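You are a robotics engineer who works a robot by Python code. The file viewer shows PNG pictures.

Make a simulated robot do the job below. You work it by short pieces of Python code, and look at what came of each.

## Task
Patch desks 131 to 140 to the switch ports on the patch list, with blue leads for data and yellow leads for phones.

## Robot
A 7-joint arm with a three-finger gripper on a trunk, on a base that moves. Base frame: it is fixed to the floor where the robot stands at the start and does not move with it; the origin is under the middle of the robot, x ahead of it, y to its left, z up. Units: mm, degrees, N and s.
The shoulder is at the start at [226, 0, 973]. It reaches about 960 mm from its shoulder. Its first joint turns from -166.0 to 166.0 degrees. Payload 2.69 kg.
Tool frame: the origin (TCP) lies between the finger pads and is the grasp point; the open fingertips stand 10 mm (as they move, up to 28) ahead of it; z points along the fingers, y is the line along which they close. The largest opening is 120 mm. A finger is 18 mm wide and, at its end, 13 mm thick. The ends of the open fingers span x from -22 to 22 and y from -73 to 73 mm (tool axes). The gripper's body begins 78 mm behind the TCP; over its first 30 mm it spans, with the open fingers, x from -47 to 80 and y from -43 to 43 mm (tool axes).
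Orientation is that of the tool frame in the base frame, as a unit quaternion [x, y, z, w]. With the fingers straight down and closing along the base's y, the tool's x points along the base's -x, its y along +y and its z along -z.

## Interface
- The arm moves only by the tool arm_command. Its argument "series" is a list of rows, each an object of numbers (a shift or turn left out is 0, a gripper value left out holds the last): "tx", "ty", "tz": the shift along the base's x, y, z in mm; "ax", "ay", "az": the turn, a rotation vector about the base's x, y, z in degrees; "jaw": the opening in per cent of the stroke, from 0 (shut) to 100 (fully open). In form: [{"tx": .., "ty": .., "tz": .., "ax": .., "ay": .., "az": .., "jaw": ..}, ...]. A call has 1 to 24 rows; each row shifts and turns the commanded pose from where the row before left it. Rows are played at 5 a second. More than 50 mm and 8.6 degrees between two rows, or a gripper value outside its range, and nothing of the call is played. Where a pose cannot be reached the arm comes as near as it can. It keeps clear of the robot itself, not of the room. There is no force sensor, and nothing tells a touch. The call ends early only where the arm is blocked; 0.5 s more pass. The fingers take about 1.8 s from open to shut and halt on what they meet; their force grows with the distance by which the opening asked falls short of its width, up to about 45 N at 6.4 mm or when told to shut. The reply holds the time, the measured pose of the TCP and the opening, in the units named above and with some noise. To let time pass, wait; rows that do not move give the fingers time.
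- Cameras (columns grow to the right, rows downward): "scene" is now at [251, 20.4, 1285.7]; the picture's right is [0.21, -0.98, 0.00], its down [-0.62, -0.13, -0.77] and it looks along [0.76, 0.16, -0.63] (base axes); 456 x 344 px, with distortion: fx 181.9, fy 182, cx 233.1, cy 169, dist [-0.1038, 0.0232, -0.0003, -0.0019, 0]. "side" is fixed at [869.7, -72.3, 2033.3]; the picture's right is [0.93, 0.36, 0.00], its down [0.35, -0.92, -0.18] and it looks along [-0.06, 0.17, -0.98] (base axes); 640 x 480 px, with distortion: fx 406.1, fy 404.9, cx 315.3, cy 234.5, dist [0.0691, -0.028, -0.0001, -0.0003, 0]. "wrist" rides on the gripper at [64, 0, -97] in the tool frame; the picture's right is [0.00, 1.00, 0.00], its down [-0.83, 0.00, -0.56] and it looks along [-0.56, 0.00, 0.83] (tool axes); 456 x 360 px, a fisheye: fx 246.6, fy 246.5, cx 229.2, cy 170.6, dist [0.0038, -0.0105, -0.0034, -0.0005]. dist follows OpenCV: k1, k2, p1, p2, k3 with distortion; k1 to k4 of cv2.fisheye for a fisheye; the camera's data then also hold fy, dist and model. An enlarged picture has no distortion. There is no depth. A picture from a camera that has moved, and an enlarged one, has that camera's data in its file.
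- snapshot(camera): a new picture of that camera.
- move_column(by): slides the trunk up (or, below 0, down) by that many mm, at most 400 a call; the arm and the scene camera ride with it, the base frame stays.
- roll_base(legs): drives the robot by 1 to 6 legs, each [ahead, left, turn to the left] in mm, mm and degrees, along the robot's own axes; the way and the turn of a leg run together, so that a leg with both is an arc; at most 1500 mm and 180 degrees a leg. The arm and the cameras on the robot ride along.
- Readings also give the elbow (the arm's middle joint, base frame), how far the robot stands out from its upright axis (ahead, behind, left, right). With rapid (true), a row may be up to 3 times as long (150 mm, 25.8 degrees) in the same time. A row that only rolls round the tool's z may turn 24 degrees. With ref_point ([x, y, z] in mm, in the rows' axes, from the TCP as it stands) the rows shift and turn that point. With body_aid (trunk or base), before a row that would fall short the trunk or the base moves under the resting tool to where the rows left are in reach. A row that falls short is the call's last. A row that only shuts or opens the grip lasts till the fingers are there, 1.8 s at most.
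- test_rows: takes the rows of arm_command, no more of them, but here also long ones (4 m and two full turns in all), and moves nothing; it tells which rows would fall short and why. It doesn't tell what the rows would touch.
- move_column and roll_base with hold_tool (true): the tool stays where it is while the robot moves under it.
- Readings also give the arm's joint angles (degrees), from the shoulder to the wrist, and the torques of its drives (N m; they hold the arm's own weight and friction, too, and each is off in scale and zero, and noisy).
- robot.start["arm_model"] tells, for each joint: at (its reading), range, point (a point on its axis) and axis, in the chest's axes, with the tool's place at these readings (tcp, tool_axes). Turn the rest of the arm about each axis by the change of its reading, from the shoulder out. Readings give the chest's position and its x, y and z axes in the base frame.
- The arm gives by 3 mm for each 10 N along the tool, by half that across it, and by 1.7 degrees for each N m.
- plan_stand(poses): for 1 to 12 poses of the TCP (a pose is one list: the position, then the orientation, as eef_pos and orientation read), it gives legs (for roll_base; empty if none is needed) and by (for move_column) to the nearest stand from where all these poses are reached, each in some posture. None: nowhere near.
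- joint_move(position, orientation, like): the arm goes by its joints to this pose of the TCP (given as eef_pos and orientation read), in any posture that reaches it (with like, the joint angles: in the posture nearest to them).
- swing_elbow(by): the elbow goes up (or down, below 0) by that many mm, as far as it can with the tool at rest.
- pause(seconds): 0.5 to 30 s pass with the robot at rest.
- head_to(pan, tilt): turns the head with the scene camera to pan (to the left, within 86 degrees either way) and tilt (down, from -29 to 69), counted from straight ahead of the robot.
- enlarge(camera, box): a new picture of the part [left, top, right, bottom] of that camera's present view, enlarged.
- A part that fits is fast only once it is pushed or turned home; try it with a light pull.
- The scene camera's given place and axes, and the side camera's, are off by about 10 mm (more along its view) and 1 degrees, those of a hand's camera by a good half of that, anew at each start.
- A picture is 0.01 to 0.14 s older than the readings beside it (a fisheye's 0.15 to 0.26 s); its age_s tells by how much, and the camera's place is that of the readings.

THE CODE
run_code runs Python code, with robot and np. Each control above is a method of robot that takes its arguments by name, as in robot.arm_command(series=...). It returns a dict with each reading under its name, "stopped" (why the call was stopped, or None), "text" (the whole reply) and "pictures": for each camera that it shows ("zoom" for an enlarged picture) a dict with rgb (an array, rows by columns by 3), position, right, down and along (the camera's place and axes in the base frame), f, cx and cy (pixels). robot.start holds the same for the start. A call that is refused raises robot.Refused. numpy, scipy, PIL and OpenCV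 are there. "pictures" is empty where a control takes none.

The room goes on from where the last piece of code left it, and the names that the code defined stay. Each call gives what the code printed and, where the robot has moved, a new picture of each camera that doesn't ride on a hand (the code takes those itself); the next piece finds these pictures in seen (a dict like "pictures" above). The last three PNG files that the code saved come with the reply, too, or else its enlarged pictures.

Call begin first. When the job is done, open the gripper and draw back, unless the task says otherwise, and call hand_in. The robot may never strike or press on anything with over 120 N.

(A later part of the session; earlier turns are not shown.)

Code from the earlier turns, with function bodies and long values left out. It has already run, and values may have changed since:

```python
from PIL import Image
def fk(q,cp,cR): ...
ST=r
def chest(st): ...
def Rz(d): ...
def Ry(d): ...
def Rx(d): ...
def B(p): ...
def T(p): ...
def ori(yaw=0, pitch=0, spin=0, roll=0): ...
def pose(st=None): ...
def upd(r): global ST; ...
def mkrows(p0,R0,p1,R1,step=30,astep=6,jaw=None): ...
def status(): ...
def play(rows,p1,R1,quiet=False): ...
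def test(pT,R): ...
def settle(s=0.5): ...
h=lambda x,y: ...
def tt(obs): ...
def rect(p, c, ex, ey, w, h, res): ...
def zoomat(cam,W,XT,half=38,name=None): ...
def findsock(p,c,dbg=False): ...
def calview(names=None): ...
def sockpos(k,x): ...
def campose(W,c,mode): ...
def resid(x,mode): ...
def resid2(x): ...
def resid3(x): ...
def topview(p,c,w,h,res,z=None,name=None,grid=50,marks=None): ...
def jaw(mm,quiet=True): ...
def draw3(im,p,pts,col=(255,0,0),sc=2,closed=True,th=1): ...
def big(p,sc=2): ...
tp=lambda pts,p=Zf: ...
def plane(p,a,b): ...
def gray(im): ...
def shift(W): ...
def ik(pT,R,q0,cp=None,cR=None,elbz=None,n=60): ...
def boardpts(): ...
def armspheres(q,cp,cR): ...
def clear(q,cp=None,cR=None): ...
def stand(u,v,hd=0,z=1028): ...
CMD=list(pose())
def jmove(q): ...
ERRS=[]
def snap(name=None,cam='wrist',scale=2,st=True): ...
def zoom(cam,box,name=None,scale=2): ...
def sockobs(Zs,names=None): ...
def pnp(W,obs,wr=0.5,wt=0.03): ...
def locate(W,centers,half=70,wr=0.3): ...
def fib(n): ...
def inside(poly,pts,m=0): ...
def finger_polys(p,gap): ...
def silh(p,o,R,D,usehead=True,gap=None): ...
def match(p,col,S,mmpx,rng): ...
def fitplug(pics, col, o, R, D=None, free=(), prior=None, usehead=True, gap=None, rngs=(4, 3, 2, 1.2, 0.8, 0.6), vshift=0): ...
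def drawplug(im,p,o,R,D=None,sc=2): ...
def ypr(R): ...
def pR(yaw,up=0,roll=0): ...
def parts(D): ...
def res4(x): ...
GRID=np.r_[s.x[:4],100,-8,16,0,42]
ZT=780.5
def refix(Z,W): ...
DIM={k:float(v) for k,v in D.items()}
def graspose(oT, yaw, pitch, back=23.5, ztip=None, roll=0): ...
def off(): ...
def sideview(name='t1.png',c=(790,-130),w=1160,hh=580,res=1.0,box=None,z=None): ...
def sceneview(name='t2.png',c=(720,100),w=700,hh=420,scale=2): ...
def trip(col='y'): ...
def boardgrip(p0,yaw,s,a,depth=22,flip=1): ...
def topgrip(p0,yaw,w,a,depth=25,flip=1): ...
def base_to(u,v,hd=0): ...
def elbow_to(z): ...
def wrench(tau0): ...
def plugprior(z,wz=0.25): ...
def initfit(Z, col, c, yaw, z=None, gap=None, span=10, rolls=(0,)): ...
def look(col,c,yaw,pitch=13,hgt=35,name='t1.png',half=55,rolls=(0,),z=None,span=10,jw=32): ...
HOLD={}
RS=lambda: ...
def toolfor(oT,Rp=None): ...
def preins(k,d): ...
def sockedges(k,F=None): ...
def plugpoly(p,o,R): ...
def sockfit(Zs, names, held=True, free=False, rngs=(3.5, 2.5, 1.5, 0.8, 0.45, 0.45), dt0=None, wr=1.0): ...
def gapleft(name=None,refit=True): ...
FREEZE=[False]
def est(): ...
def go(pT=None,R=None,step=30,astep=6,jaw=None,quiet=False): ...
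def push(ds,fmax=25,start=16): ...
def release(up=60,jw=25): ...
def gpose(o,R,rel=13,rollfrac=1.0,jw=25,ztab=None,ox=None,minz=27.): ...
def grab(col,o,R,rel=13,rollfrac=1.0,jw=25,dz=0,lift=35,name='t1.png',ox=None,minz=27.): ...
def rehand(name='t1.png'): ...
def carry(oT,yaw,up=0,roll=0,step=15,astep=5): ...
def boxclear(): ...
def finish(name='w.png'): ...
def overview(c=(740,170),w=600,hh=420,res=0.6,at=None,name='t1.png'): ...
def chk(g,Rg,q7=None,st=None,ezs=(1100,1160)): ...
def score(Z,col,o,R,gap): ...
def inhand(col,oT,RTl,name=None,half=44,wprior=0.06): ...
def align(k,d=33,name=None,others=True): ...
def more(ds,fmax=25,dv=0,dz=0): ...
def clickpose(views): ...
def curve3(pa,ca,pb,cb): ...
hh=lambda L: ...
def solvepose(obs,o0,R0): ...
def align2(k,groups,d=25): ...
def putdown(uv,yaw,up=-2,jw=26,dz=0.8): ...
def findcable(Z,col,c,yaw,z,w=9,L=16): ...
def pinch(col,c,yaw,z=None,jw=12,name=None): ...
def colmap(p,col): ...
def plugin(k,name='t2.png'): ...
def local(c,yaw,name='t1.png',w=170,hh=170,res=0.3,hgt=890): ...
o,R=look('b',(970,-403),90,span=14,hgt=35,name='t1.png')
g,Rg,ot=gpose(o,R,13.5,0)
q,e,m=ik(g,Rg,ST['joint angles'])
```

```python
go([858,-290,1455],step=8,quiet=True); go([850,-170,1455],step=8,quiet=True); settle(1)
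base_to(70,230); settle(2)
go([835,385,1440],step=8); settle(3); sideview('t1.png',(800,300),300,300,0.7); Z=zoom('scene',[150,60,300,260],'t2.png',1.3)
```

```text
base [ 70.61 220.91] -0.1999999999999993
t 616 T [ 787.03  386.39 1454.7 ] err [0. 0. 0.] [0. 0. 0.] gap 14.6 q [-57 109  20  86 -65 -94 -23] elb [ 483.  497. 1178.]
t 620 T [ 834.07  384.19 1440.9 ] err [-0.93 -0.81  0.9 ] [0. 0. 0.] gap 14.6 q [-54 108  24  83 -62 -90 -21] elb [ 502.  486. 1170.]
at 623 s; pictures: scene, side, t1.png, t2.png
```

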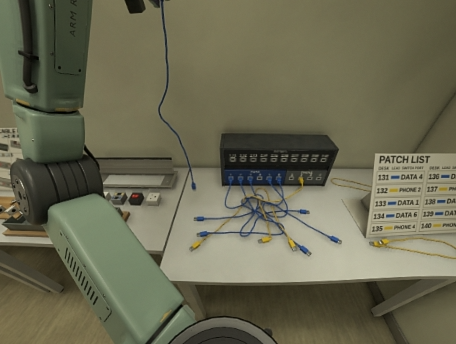

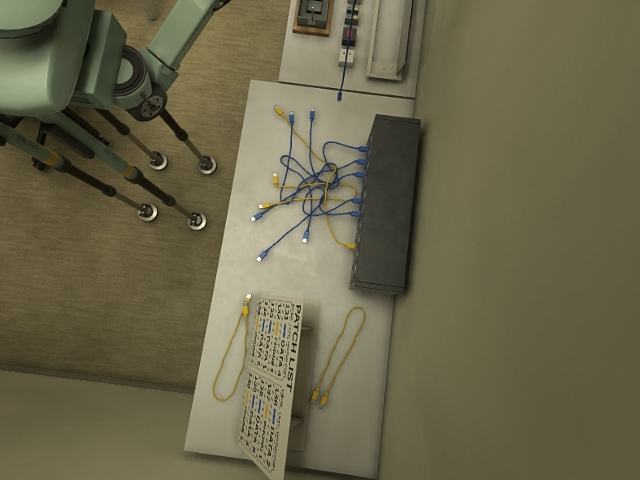

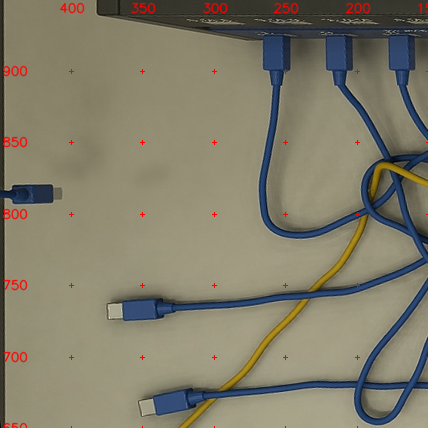

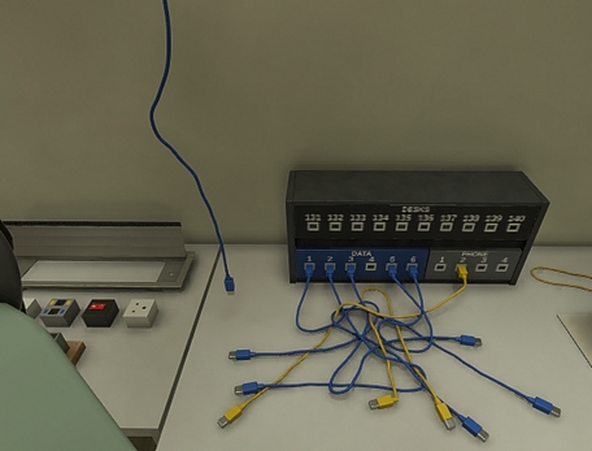

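```python
go([890,380,1410],step=8,quiet=True); settle(2); go([850,360,1330],ori(0,68),step=10,quiet=True); go([760,300,1200],ori(0,50),step=12,quiet=True); 
Z=sceneview('t1.png',(760,220),500,340,1.4)
go([720,220,1050],ori(0,30),step=12,quiet=True); go([770,130,950],ori(0,13),step=12,quiet=True); elbow_to(1150); carry([850,108,880],0); status()
Z=sceneview('t2.png',(760,220),500,340,1.4); rehand(None)
```

```text
t 641 T [822.43 106.   908.3 ] err [ 0.14 -2.2  -0.14] [ 0.4  -0.06  0.02] gap 14.6 q [-39 105  86 103 -94 -86 -65] elb [ 588.  413. 1129.]
inhand [-22.83   0.58  33.57] score [np.float64(0.63), np.float64(0.63), np.float64(0.63), np.float64(0.63), np.float64(0.4)] (109, 0.064) gap 14.6
rel [-0.59 12.01  0.35]
at 642 s; pictures: scene, side, t1.png, t2.png
```

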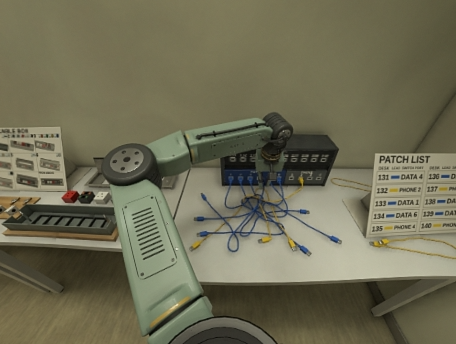

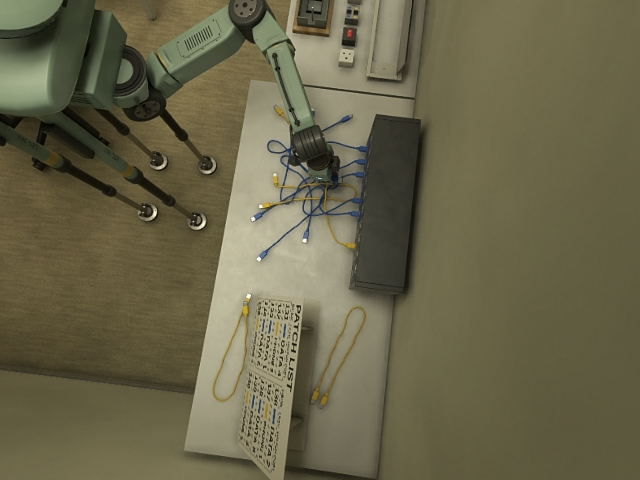

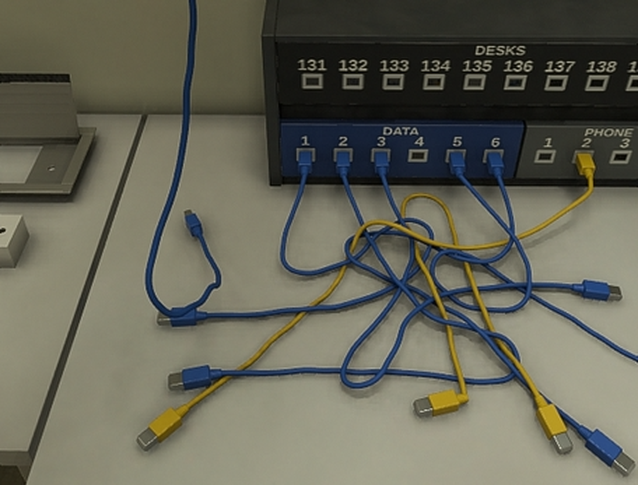

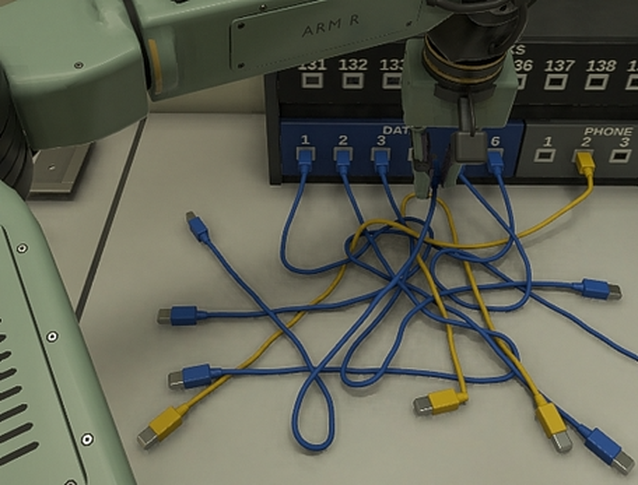

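```python
gp=plugin('D4')
if gp<0.6:
    finish(); go([830,250,950],ori(20,5),quiet=True); Z=local((850,345),35,w=150,hh=150,res=0.4)
```

```text
box/finger beyond face (np.float64(-0.2), np.float64(-2.0))
{'board': 314, 'rack': 31, 'table': 120, 'wall': 181}
plug in hand moved [ 0.05 -0.05 -0.07] [-0.09  0.05 -0.02] (107, 0.07)
cam corr [0.06 0.86 0.66] [-0.06  0.05  0.13] ({'D4': 72, 'P1': 64}, 0.058)
plug vs socket [-32.75   0.62   0.88] ypr [0.05 0.21 0.04] tilt 0.4
F -11:[ 1 -1 -1] -8:[ 4 -1  0] -4:[ 7 -2  0] -1:[12 -2  0] 1.5:[ 9 -2 -1] 3.5:[12 -2 -2] gap 14.6
gap left 0.1 slip [ 0.3 -0.1  0.6] [-0.4  2.6  0.5]
F 0:[ 4  0 -1] -2:[-3  0  0] gap 14.6
gap left 1.2 slip [0. 0. 0.] [0. 0. 0.]
NOT SEATED
at 660 s; pictures: scene, side, t2.png, t1.png
```

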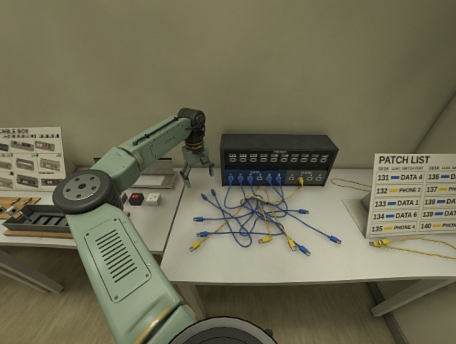

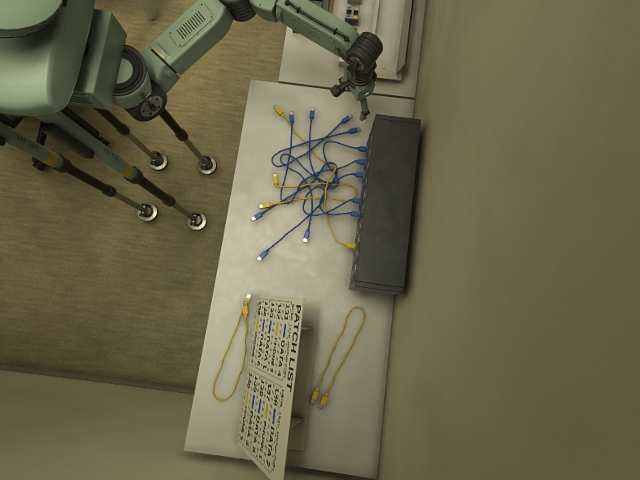

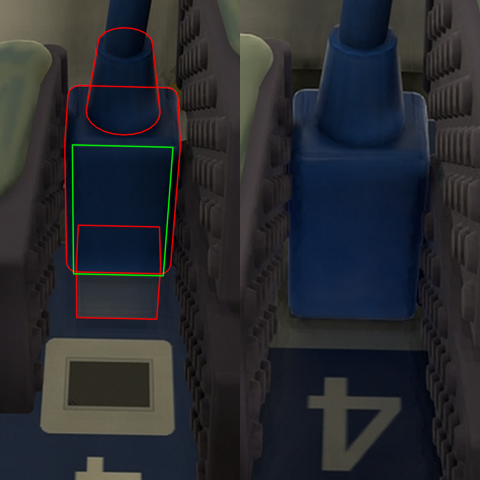

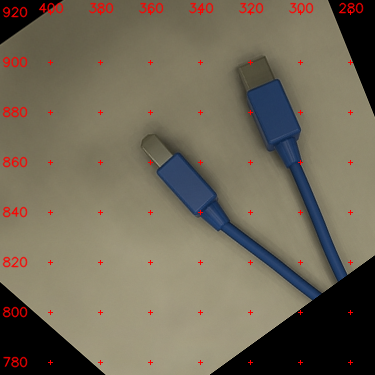

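```python
FREEZE[0]=False; ERRS.clear()
def finish():
    more([0,-2]); gp=gapleft(refit=True)
    if gp>=1.0: raise RuntimeError('not seated, still holding')
    release(); print(HOLD['k'],'done')
go([820,250,950],ori(10,10),quiet=True); go([860,125,915],ori(0,13),jaw=100,quiet=True); W=snap()
Z=zoom('wrist',[130,100,330,200]); Image.fromarray(big(Z,2)[170:620]).save('t1.png')
HOLD['o']=np.array([0,0,500.]); print(sockfit([Z,zoom('wrist',[150,200,310,290])],['D4','D3','D5','D2','133','134','135'],held=False))
```

```text
(array([ 0.57,  0.06,  0.24, -0.03,  0.23,  0.15, -0.  ,  0.  , -0.  ,  0.  ]), {'D4': 53, 'D3': 18, 'D5': 17, 'D2': 14, '133': 72, '134': 72, '135': 11}, 0.049)
at 663 s; pictures: scene, side, t1.png
```

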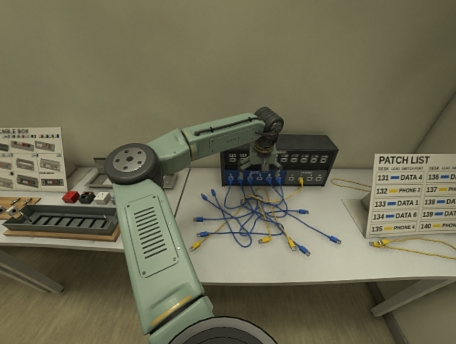

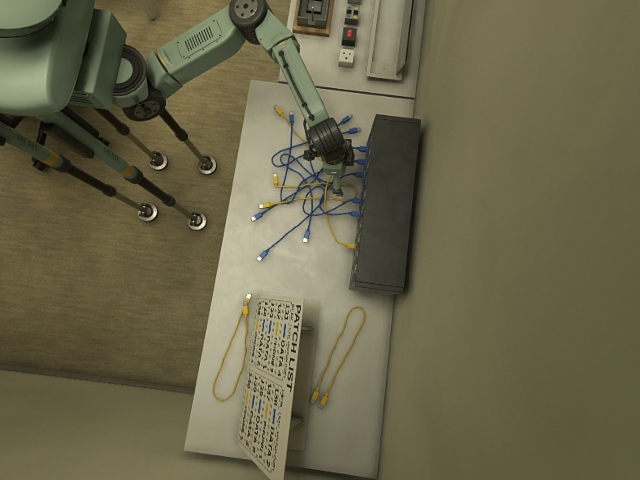

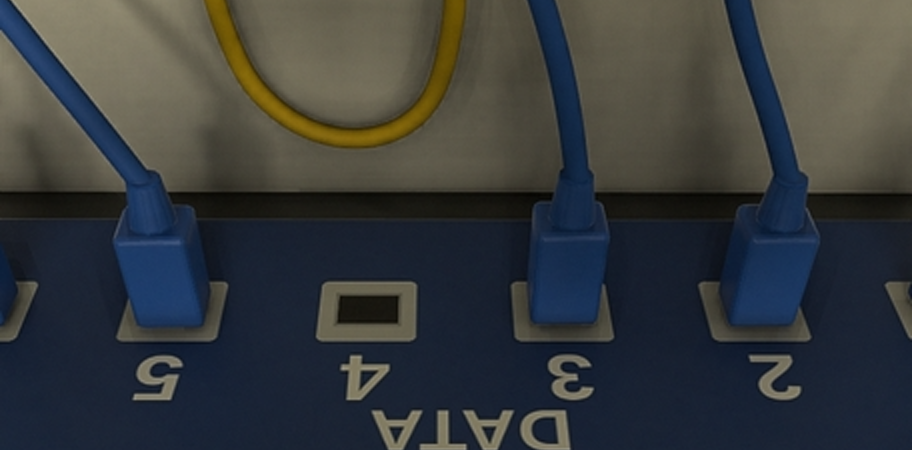

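```python
go([840,260,920],ori(15,13),jaw=27,quiet=True)
o,R=look('b',(880,310),20,span=10,hgt=35,name='t1.png'); Image.open('t1.png').resize((400,400)).save('t1.png')
assert abs(ypr(R)[2])<10
grab('b',o,R,rel=14,rollfrac=0,lift=70,name=None)
carry([850,250,885],10); carry([850,110,880],0)
gp=plugin('D4'); assert gp<0.6
finish()
```

```text
t 666 T [862.41 301.84 847.  ] err [-0.84 -2.06 -1.03] [-0.15  0.06 -0.14] gap 32.1 q [-56 100  92  98 -88 -80 -63] elb [ 522.  497. 1096.]
plug [889.88 313.9  785.17] [22.49 -3.82 -0.16] (129, 0.028)
low -1.4 grip [-23.28   0.6   30.3 ]
down force [-2.2  0.1 -1.5] gap 14.8
inhand [-23.86   0.57  31.63] score [np.float64(0.78), np.float64(0.77), np.float64(0.77), np.float64(0.77), np.float64(0.76)] (107, 0.049) gap 14.8
rel [-0.47 13.96 -0.73]
box/finger beyond face (np.float64(-4.8), np.float64(-2.7))
{'board': 310, 'rack': 36, 'table': 116, 'wall': 186}
plug in hand moved [ 0.03  0.01 -0.  ] [0.03 0.14 0.4 ] (106, 0.066)
cam corr [-0.11  0.95 -0.51] [-0.06 -0.11  0.11] ({'D4': 72, 'P1': 72}, 0.053)
plug vs socket [-33.14   0.87  -0.07] ypr [0.09 0.16 0.56] tilt 0.0
F -11:[1 0 0] -8:[ 4 -1  0] -4:[ 7 -1 -2] -1:[ 9 -2 -2] 1.5:[ 8 -2 -2] 3.5:[12 -3 -1] gap 14.8
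gap left -0.0 slip [ 0.5 -0.2  0.1] [-0.6  2.1 -0.1]
F 0:[ 4 -1 -2] -2:[-3  0 -2] gap 14.8
gap left 0.1 slip [ 0.3 -0.2  0.3] [-0.6  1.9  0. ]
D4 done
at 694 s; pictures: scene, side, t1.png, t2.png
```

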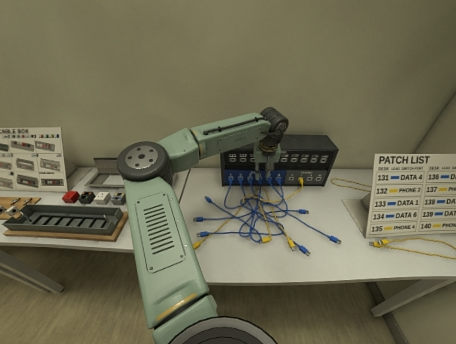

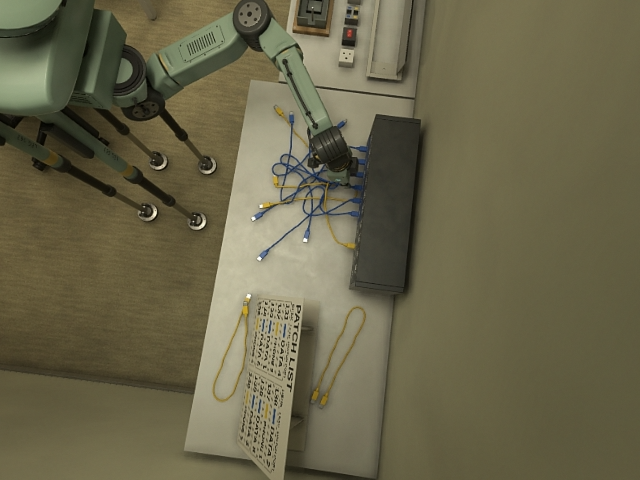

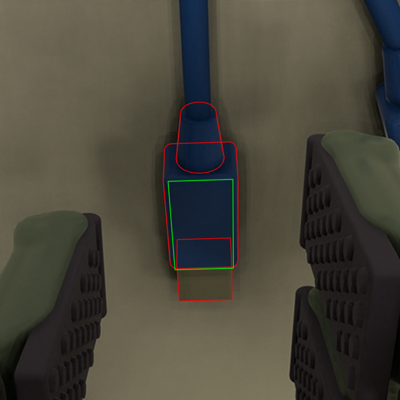

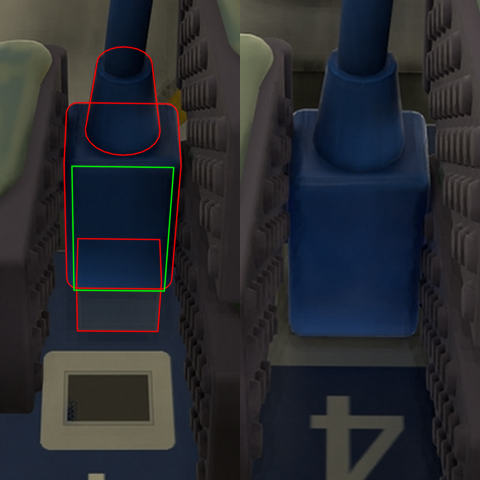

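```python
go([830,250,950],ori(20,5),quiet=True); Z=local((825,320),35,w=150,hh=150,res=0.4)
```

```text
at 698 s; pictures: scene, side, t1.png
```

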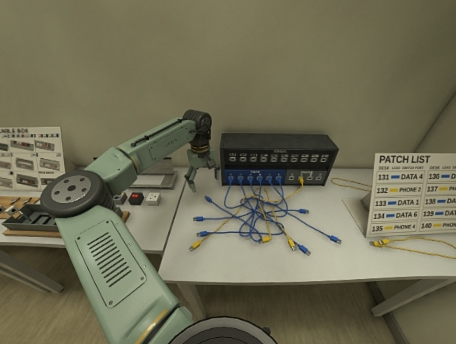

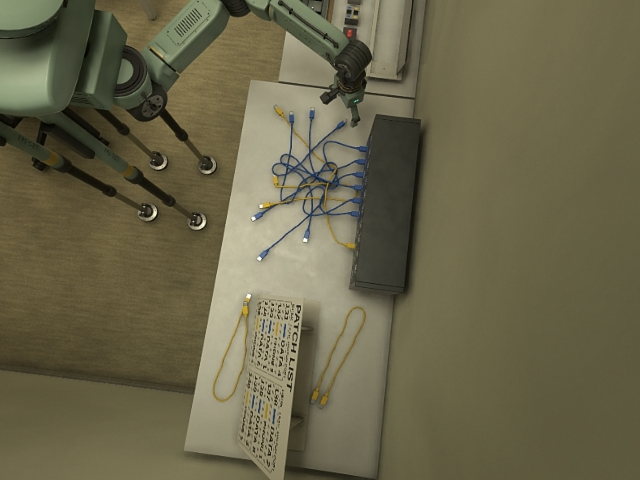

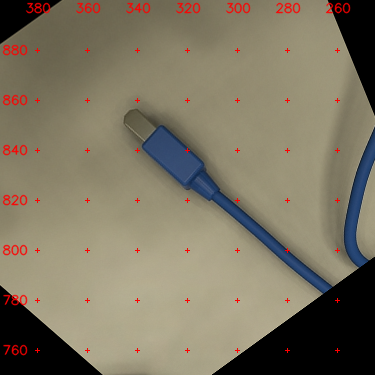

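```python
o,R=look('b',(838,326),45,pitch=0,rolls=(90,60,120),span=8,hgt=35,name='t1.png'); Image.open('t1.png').resize((400,400)).save('t1.png')
def rollover(o,R,sgn=-1,ang=62,col='b'):
    y=ypr(R)[0]; c=T(o-R[:,0]*12); c[2]=ZT+7
    g=np.r_[c[:2],ZT+1.5+28]-off(); go(g+[0,0,20],ori(y,0),jaw=24/1.2,quiet=True); FREEZE[0]=True; go(g,step=7,quiet=True); print('gap',jaw(0))
    go(g+[0,0,25],step=8,quiet=True); FREEZE[0]=False; Rg=ori(y,0,roll=sgn*ang); zt=22.5
    C=np.array([[x,yy,28.] for x in(-22,22) for yy in(-24,24)]); tip=np.r_[c[:2],0]; g2=tip-T(Rg[:,2])*zt; g2[2]+=ZT+1.5-(B(g2)+C@Rg.T)[:,2].min()
    print(test(g2,Rg)); q,e,m=ik(g2,Rg,ST['joint angles']); print(q.round(),clear(q))
    return g2,Rg
g2,Rg=rollover(o,R)
```

```text
t 699 T [827.81 316.33 843.5 ] err [-1.92 -1.4  -0.3 ] [0.05 0.25 0.11] gap 31.6 q [ -57  100   93   94 -100  -87  -81] elb [ 517.  496. 1094.]
plug [845.5  333.59 785.23] [47.28 -0.93 90.17] (120, 0.037)
gap 12.8
every row is in reach
[-92.  64.  88. 111. -99. -46. -53.] {'board': 577, 'rack': 147, 'table': 28, 'wall': 259}
at 704 s; pictures: scene, side, t1.png
```

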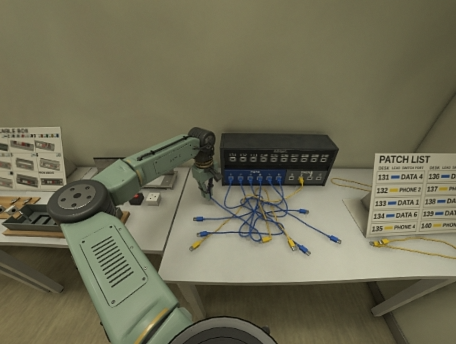

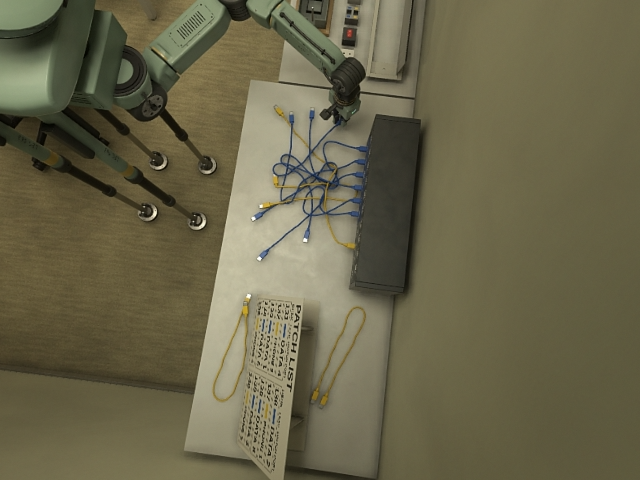

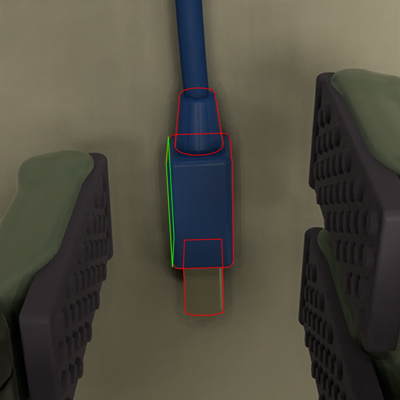

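```python
y=47.3; gm=(T(CMD[0])+g2)/2+[0,0,12]
go(gm,ori(y,0,roll=-31),step=10,astep=5,quiet=True); elbow_to(1100); go(g2+[0,0,10],Rg,step=10,astep=5,quiet=True); elbow_to(1050); print(clear(ST['joint angles']))
FREEZE[0]=True; go(g2-off(),step=4,quiet=True); jaw(22); go(g2-T(Rg[:,2])*25+[0,0,6],step=6,quiet=True); FREEZE[0]=False
go([820,330,890],ori(45,0),quiet=True); elbow_to(1130); Z=local((835,320),45,w=120,hh=120,res=0.35)
```

```text
{'board': 574, 'rack': 145, 'table': 38, 'wall': 259}
at 719 s; pictures: scene, side, t1.png
```

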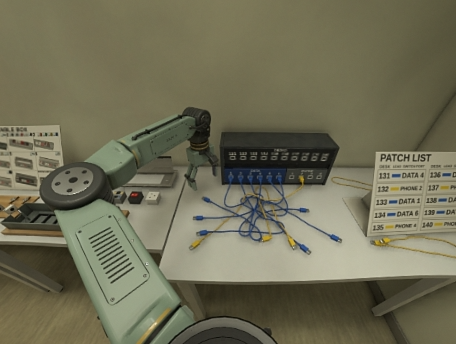

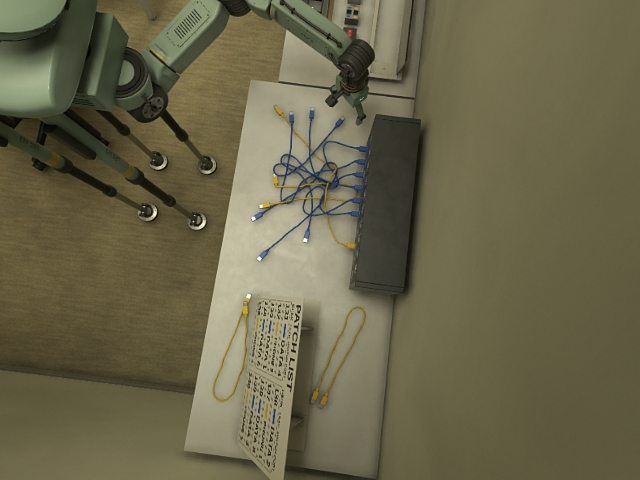

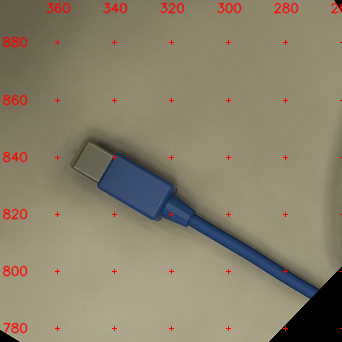

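```python
o,R=look('b',(829,333),60,pitch=7,span=8,name='t1.png'); Image.open('t1.png').resize((350,350)).save('t1.png')
assert abs(ypr(R)[2])<10
grab('b',o,R,rel=8,rollfrac=0,lift=60,name=None,minz=25)
carry([830,290,920],35); carry([860,230,945],0)
gp=plugin('131'); assert gp<0.6
finish()
```

```text
t 720 T [820.88 318.77 845.3 ] err [-0.75 -1.46 -0.97] [0.06 0.02 0.11] gap 33.1 q [ -57  108   97   99 -100  -82 -101] elb [ 507.  494. 1127.]
plug [836.11 341.55 784.56] [59.11 -1.88 -0.15] (141, 0.045)
low -2.0 grip [-23.89   0.6   27.5 ]
down force [-0.9 -0.5 -0.2] gap 14.7
inhand [-24.3    0.65  27.86] score [np.float64(0.82), np.float64(0.67)] (112, 0.05) gap 14.7
rel [-0.29  6.23 -0.47]
box/finger beyond face (np.float64(10.8), np.float64(-2.3))
{'board': 431, 'rack': 39, 'table': 218, 'wall': 171}
plug in hand moved [ 0.48  0.03 -0.5 ] [-0.05  0.26 -0.29] (108, 0.078)
cam corr [-1.11 -0.05  0.35] [-0.08  0.03  0.13] ({'131': 57, '133': 64, '134': 63}, 0.054)
plug vs socket [-33.82  -0.4   -0.39] ypr [ 0.16  0.32 -0.2 ] tilt 0.0
F -11:[ 1  1 -1] -8:[ 4  1 -2] -4:[ 7  1 -2] -1:[10  0 -1] 1.5:[ 8  0 -1] 3.5:[13  1 -1] gap 14.7
gap left 0.0 slip [ 0.1 -0.1  0. ] [-0.4  0.7  0.5]
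F 0:[ 4  1 -1] -2:[-3  1  0] gap 14.7
gap left 0.3 slip [ 0.  -0.1  0.1] [-0.3 -0.1  0.5]
131 done
at 747 s; pictures: scene, side, t1.png, t2.png
```

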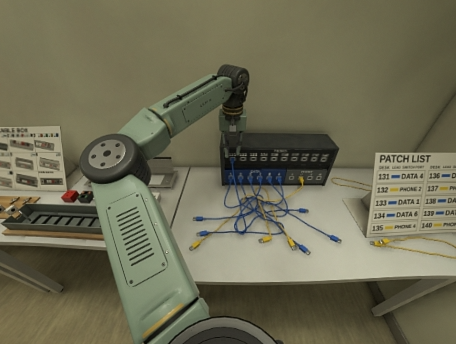

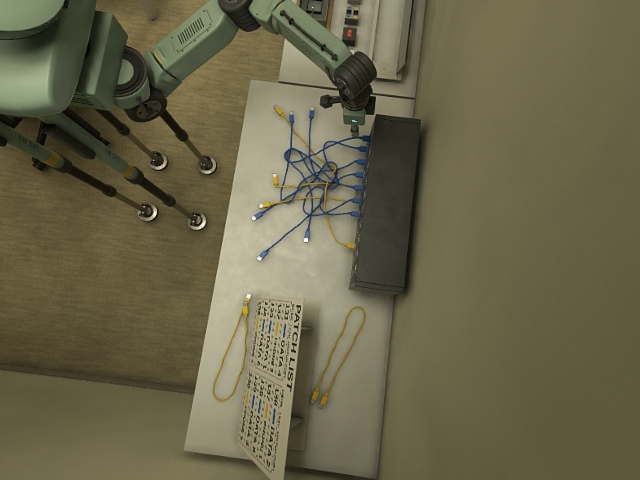

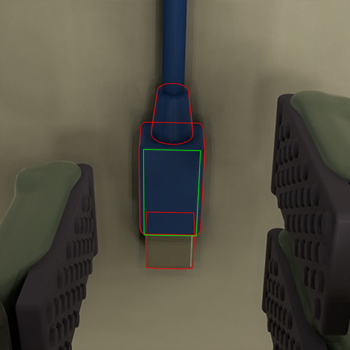

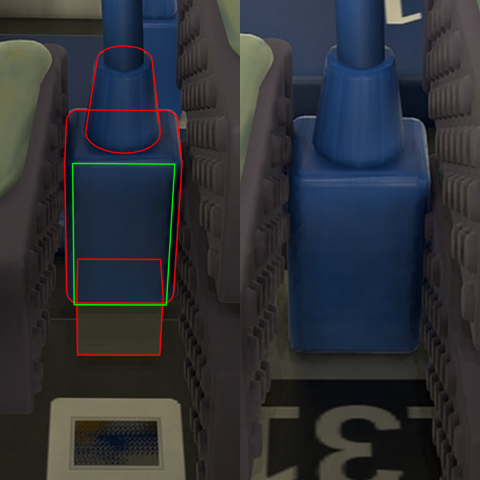

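```python
NOTES='''free ends: B2(D1)->133, C2(D2)->136, A2(D3)->139, E2(D5)->138, DL(D6)->134, Y2L(P2)->132; Y1->P1/137; Y4->P4/135; Y3->P3/140; board to go back 210 mm left (GB,RGB = original grip pose)'''
go([800,180,1020],quiet=True); W=overview(c=(730,110),w=580,hh=380,res=0.58,at=[720,100,1000])
```

```text
at 750 s; pictures: scene, side, t1.png
```

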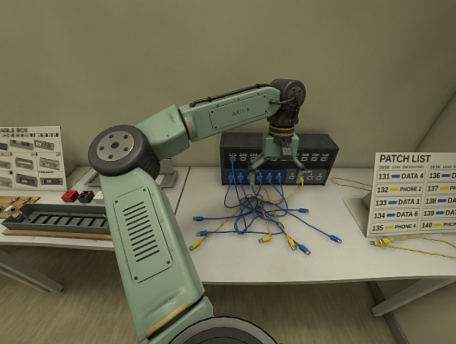

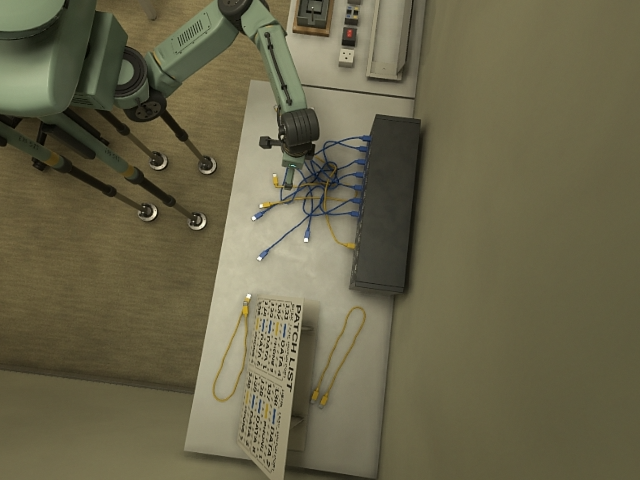

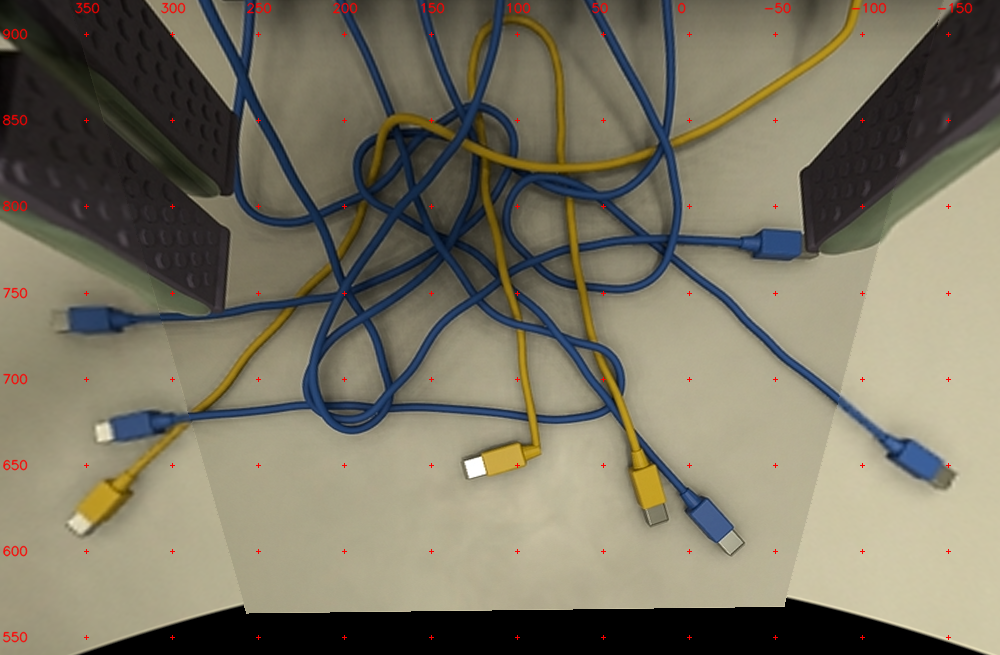

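```python
def grab(col,o,R,rel=13,rollfrac=1.0,jw=25,dz=0,lift=35,name='t1.png',ox=None,minz=27.,slide=0):
    Ps=parts(DIM); low=min((o+P@R.T)[:,2].min() for P in Ps[:3])
    ztab=ZT-0.4+0.5*np.clip(low-ZT,-3,1)+dz
    g,Rg,ot=gpose(o,R,rel,rollfrac,jw,ztab,ox,minz); print('low %.1f'%(low-ZT),'grip',ot); g=g-off(); ax=T(Rg[:,2]); s=Rz(ypr(R)[0])@[slide,0,0]
    assert go(g-ax*24+s,Rg,jaw=jw/1.2,quiet=True); FREEZE[0]=True; go(g-ax*6+s,step=9,quiet=True); t0=np.array(ST['joint torques'])
    if slide: go(g-ax*2.5+s,step=6,quiet=True); go(g-ax*2.5,step=4,quiet=True)
    go(g,step=6,quiet=True); settle(); F=wrench(t0)
    gp=jaw(0); print('down force',F.round(1),'gap',gp)
    go(g+[0,0,lift],step=9,quiet=True); FREEZE[0]=False
    HOLD.update(col=col,o=ot,R=Rg.T@R); rehand(name)
    if name: Image.open(name).crop((120,20,380,480)).save(name)
    assert 13.5<ST['finger_gap']<15.6
go([650,0,930],ori(-70,0),jaw=27,quiet=True)
o,R=look('b',(618,-14),-138,pitch=7,span=8,name='t1.png',rolls=(0,25,-25)); Image.open('t1.png').resize((400,400)).save('t1.png')
assert abs(ypr(R)[2])<12
grab('b',o,R,rel=8,rollfrac=0,lift=45,name='t2.png',minz=25,slide=12,jw=23)
carry([665,-5,885],-125,step=10); carry([740,20,935],-75,step=10); carry([810,70,950],-25,step=10); carry([845,95,950],0,step=10); status(); Z=sceneview('t3.png',(730,110),580,360,1.6)
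```

```text
t 756 T [629.67  -5.12 845.6 ] err [ 0.71 -0.98 -0.67] [0.26 0.05 0.02] gap 32.4 q [-29  86  81 121 -96 -95  46] elb [ 626.  370. 1016.]
plug [608.01 -20.49 783.52] [-137.9    -1.95   -0.14] (145, 0.038)
low -3.1 grip [-23.82   0.6   28.  ]
down force [ 0.5  0.  -3.5] gap 15.0
inhand [-20.44  -0.08  27.77] score [np.float64(0.76), np.float64(0.76), np.float64(0.76), np.float64(0.76), np.float64(0.32)] (110, 0.043) gap 15.0
rel [-3.01  6.12 -0.54]
t 773 T [821.99  93.16 974.7 ] err [ 0.96 -0.95 -0.65] [ 0.19  0.07 -0.06] gap 15.0 q [ -34  109   82   92 -104  -95  -63] elb [ 594.  387. 1153.]
at 773 s; pictures: scene, side, t1.png, t2.png, t3.png
```

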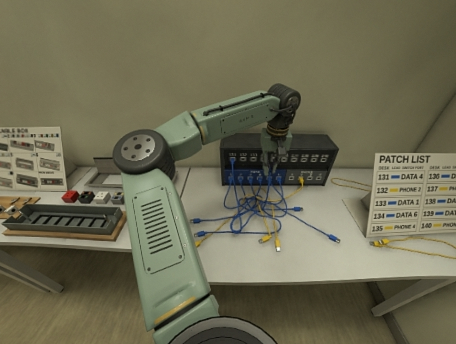

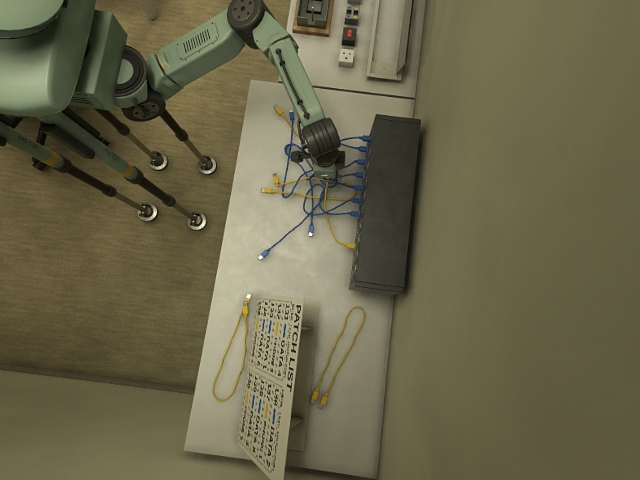

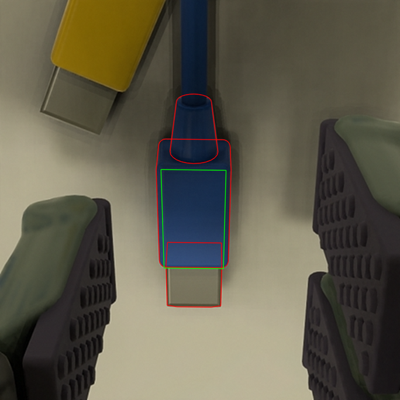

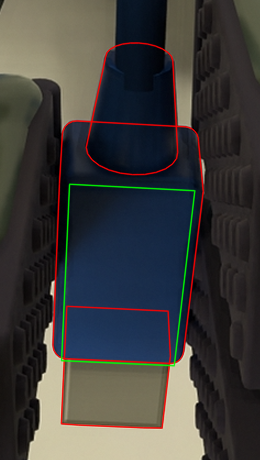

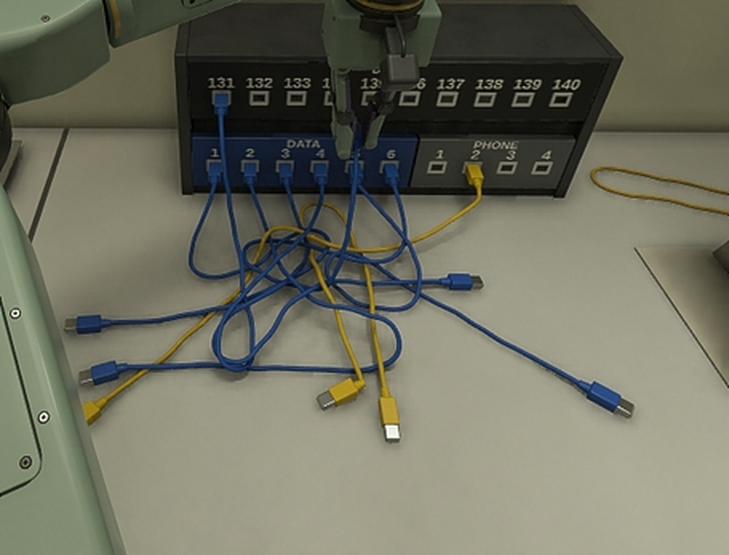

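```python
rehand(None)
gp=plugin('134'); assert gp<4
def regrip(back=4):
    p,Rn=HOLD['home']; ax=Rz(GRID[3])@[1,0,0]; bc=max(boxclear()[1],0)
    go(p-ax*bc,step=2,quiet=True); jaw(20); go(p-ax*(bc+back),step=2,quiet=True); print('gap',jaw(0))
    HOLD['o']=HOLD['o']+HOLD['R'][:,0]*back; HOLD['home']=(p-ax*back,Rn)
if gp>0.35:
    regrip(4); more([-1,1,2.5,4],fmax=15); gp=gapleft('t1.png'); Image.open('t1.png').crop((150,40,450,560)).save('t1.png')
assert gp<0.6
finish()
```

```text
inhand [-20.49  -0.06  27.77] score [np.float64(0.66), np.float64(0.66), np.float64(0.66), np.float64(0.66), np.float64(0.66)] (113, 0.061) gap 15.0
rel [-2.96  5.71 -0.51]
box/finger beyond face (np.float64(16.4), np.float64(1.2))
{'board': 308, 'rack': 36, 'table': 218, 'wall': 168}
plug in hand moved [ 0.04 -0.01 -0.08] [-0.06  0.02 -0.27] (120, 0.065)
cam corr [0.85 0.74 1.09] [-0.14 -0.    0.12] ({'134': 62, '136': 67, '137': 70}, 0.059)
plug vs socket [-32.45   0.79   1.01] ypr [ 0.   -0.09 -0.06] tilt 0.0
F -11:[ 0  1 -1] -8:[ 4  0 -1] -4:[7 1 0] -1:[11  1  0] 1.5:[9 1 1] 3.5:[12  0  1] gap 15.0
gap left 1.1 slip [0.2 0.2 0.5] [ 0.8  2.1 -0.1]
gap 14.6
F -1:[ 0  0 -1] 1:[5 0 0] 2.5:[9 0 0] 4:[12  0  0] gap 14.6
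gap left 0.5 slip [-0.1  0.3  0.5] [0.9 0.9 0.3]
F 0:[0 2 0] -2:[-3  4  0] gap 14.6
gap left 0.7 slip [-0.2  0.3  0.6] [ 0.8  0.5 -0.2]
134 done
at 799 s; pictures: scene, side, t2.png, t1.png
```

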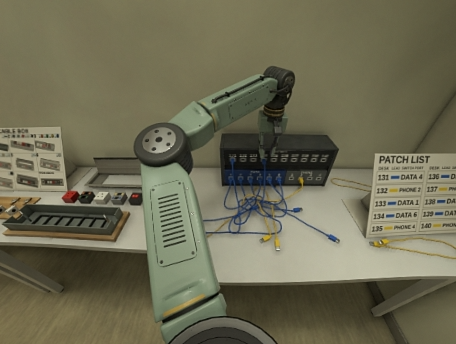

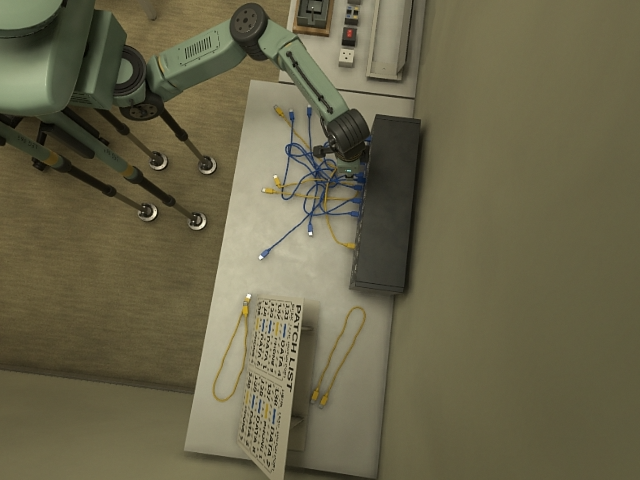

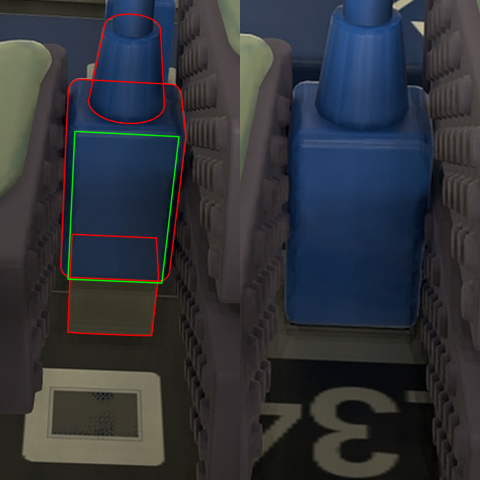

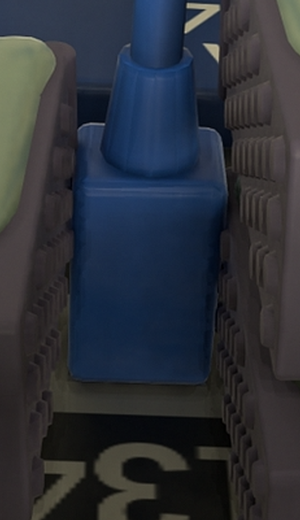

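```python
go([800,80,1020],quiet=True); elbow_to(1150); W=overview(c=(740,70),w=400,hh=340,res=0.5,at=[725,60,970])
```

```text
at 803 s; pictures: scene, side, t1.png
```

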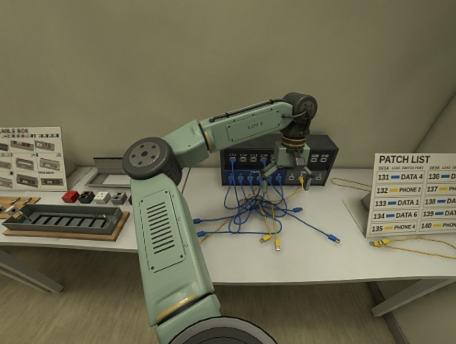

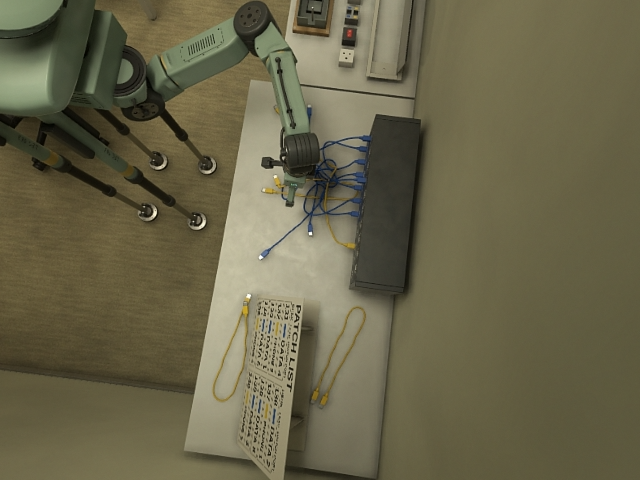

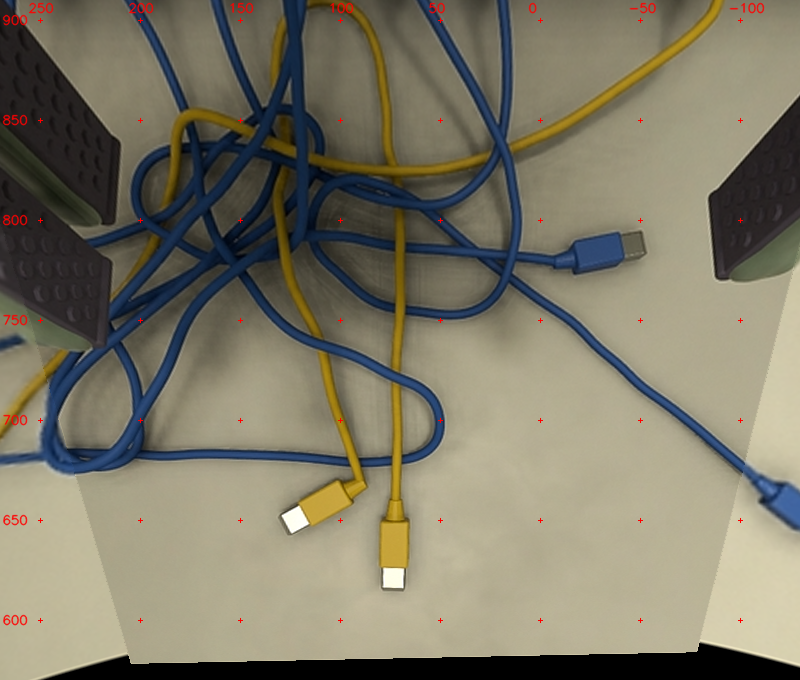

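```python
go([660,60,930],ori(-90,0),jaw=27,quiet=True)
o,R=look('y',(638,73),180,span=8,name='t1.png',rolls=(0,25,-25)); Image.open('t1.png').resize((400,400)).save('t1.png')
assert abs(ypr(R)[2])<12
grab('y',o,R,rel=14.5,rollfrac=0,lift=35,name='t2.png',slide=8,jw=23)
carry([665,55,860],-160,step=8); carry([730,25,890],-110,step=8); carry([795,0,895],-60,step=8); carry([850,-30,875],-5,step=8); status(); Z=sceneview('t3.png',(730,110),580,360,1.6)
```

```text
t 810 T [656.81  72.94 847.5 ] err [ 0.99 -0.06 -0.53] [-0.22 -0.03  0.12] gap 31.6 q [ -37   90   81  115 -107 -100  100] elb [ 601.  415. 1026.]
plug [626.26  72.72 783.93] [178.46  -5.92  -0.14] (135, 0.028)
low -2.5 grip [-23.42   0.6   29.7 ]
down force [-0.3  0.5 -0.9] gap 14.7
inhand [-22.43   0.56  29.36] score [np.float64(0.76), np.float64(0.76), np.float64(0.76), np.float64(0.76), np.float64(0.76)] (100, 0.052) gap 14.7
rel [-0.53 13.91 -0.51]
t 826 T [822.95 -29.3  898.4 ] err [ 1.99 -1.41  0.62] [ 0.29 -0.21 -0.2 ] gap 14.7 q [-20 108  92  94 -94 -83 -70] elb [ 627.  309. 1131.]
at 826 s; pictures: scene, side, t1.png, t2.png, t3.png
```

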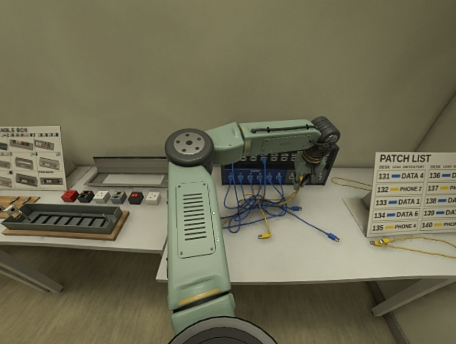

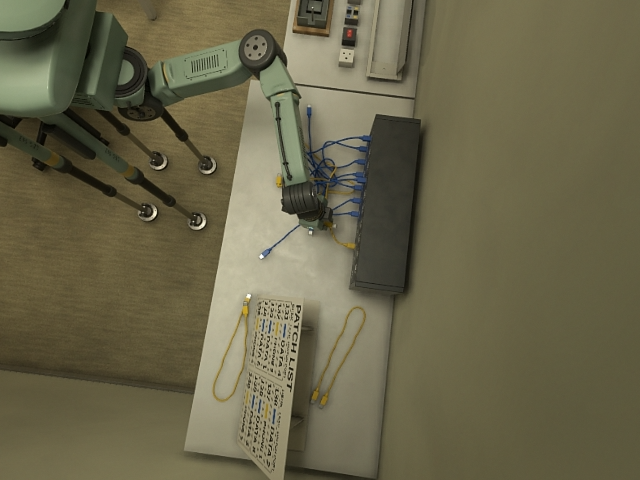

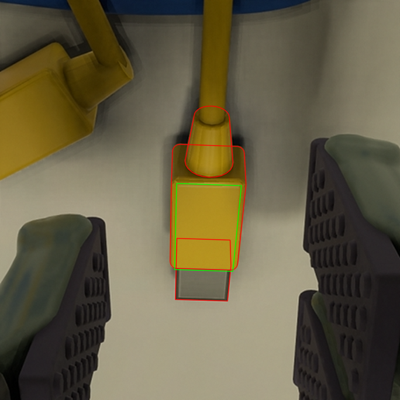

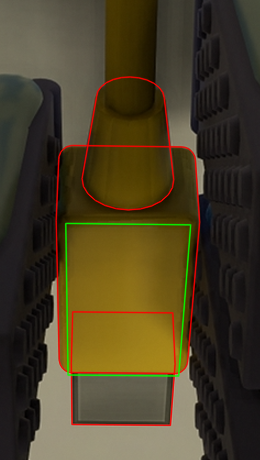

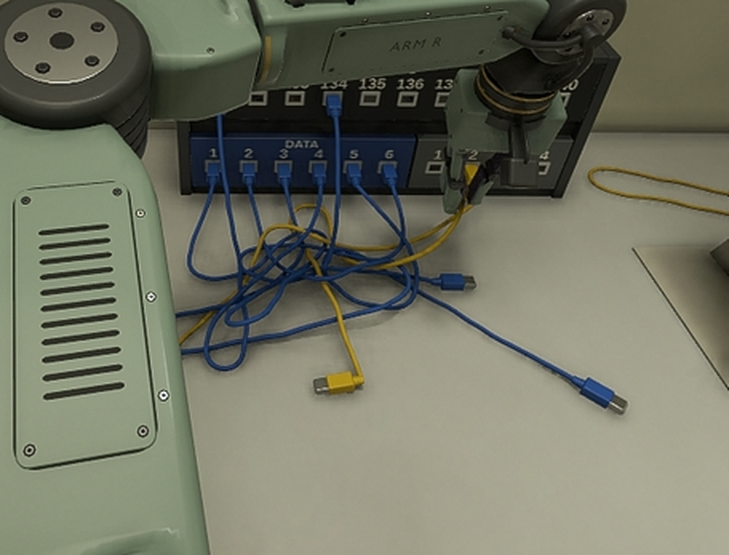

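```python
rehand(None)
gp=plugin('P1'); assert gp<4
if gp>0.6:
    regrip(3); more([-1,1,2.5,4],fmax=15); gp=gapleft()
assert gp<0.7
finish()
go([830,-40,980],quiet=True); W=overview(c=(750,100),w=560,hh=340,res=0.56,at=[735,90,1000])
```

```text
inhand [-22.65   0.32  29.75] score [np.float64(0.69), np.float64(0.69), np.float64(0.69), np.float64(0.69), np.float64(0.41)] (104, 0.061) gap 14.7
rel [-1.5  13.42 -0.26]
box/finger beyond face (np.float64(-1.7), np.float64(-1.2))
{'board': 168, 'rack': 34, 'table': 114, 'wall': 184}
plug in hand moved [ 0.22 -0.02 -0.24] [-0.   -0.07 -0.41] (91, 0.054)
cam corr [1.32 0.67 0.53] [-0.11 -0.04  0.02] ({'P1': 69, 'P3': 71, 'P4': 67}, 0.058)
plug vs socket [-31.24   0.55   0.55] ypr [-0.06  0.13 -0.02] tilt 0.0
F -11:[ 1  0 -1] -8:[ 4 -1 -2] -4:[ 5 -1 -1] -1:[10 -2 -2] 1.5:[ 8 -1 -2] 3.5:[10  0 -2] gap 14.7
gap left -0.1 slip [ 0.4 -0.  -0.2] [-0.   0.8  0.1]
F 0:[ 2  1 -2] -2:[-4  3  1] gap 14.7
gap left -0.1 slip [ 0.4 -0.  -0.2] [-0.   1.   0.1]
P1 done
at 853 s; pictures: scene, side, t2.png, t1.png
```

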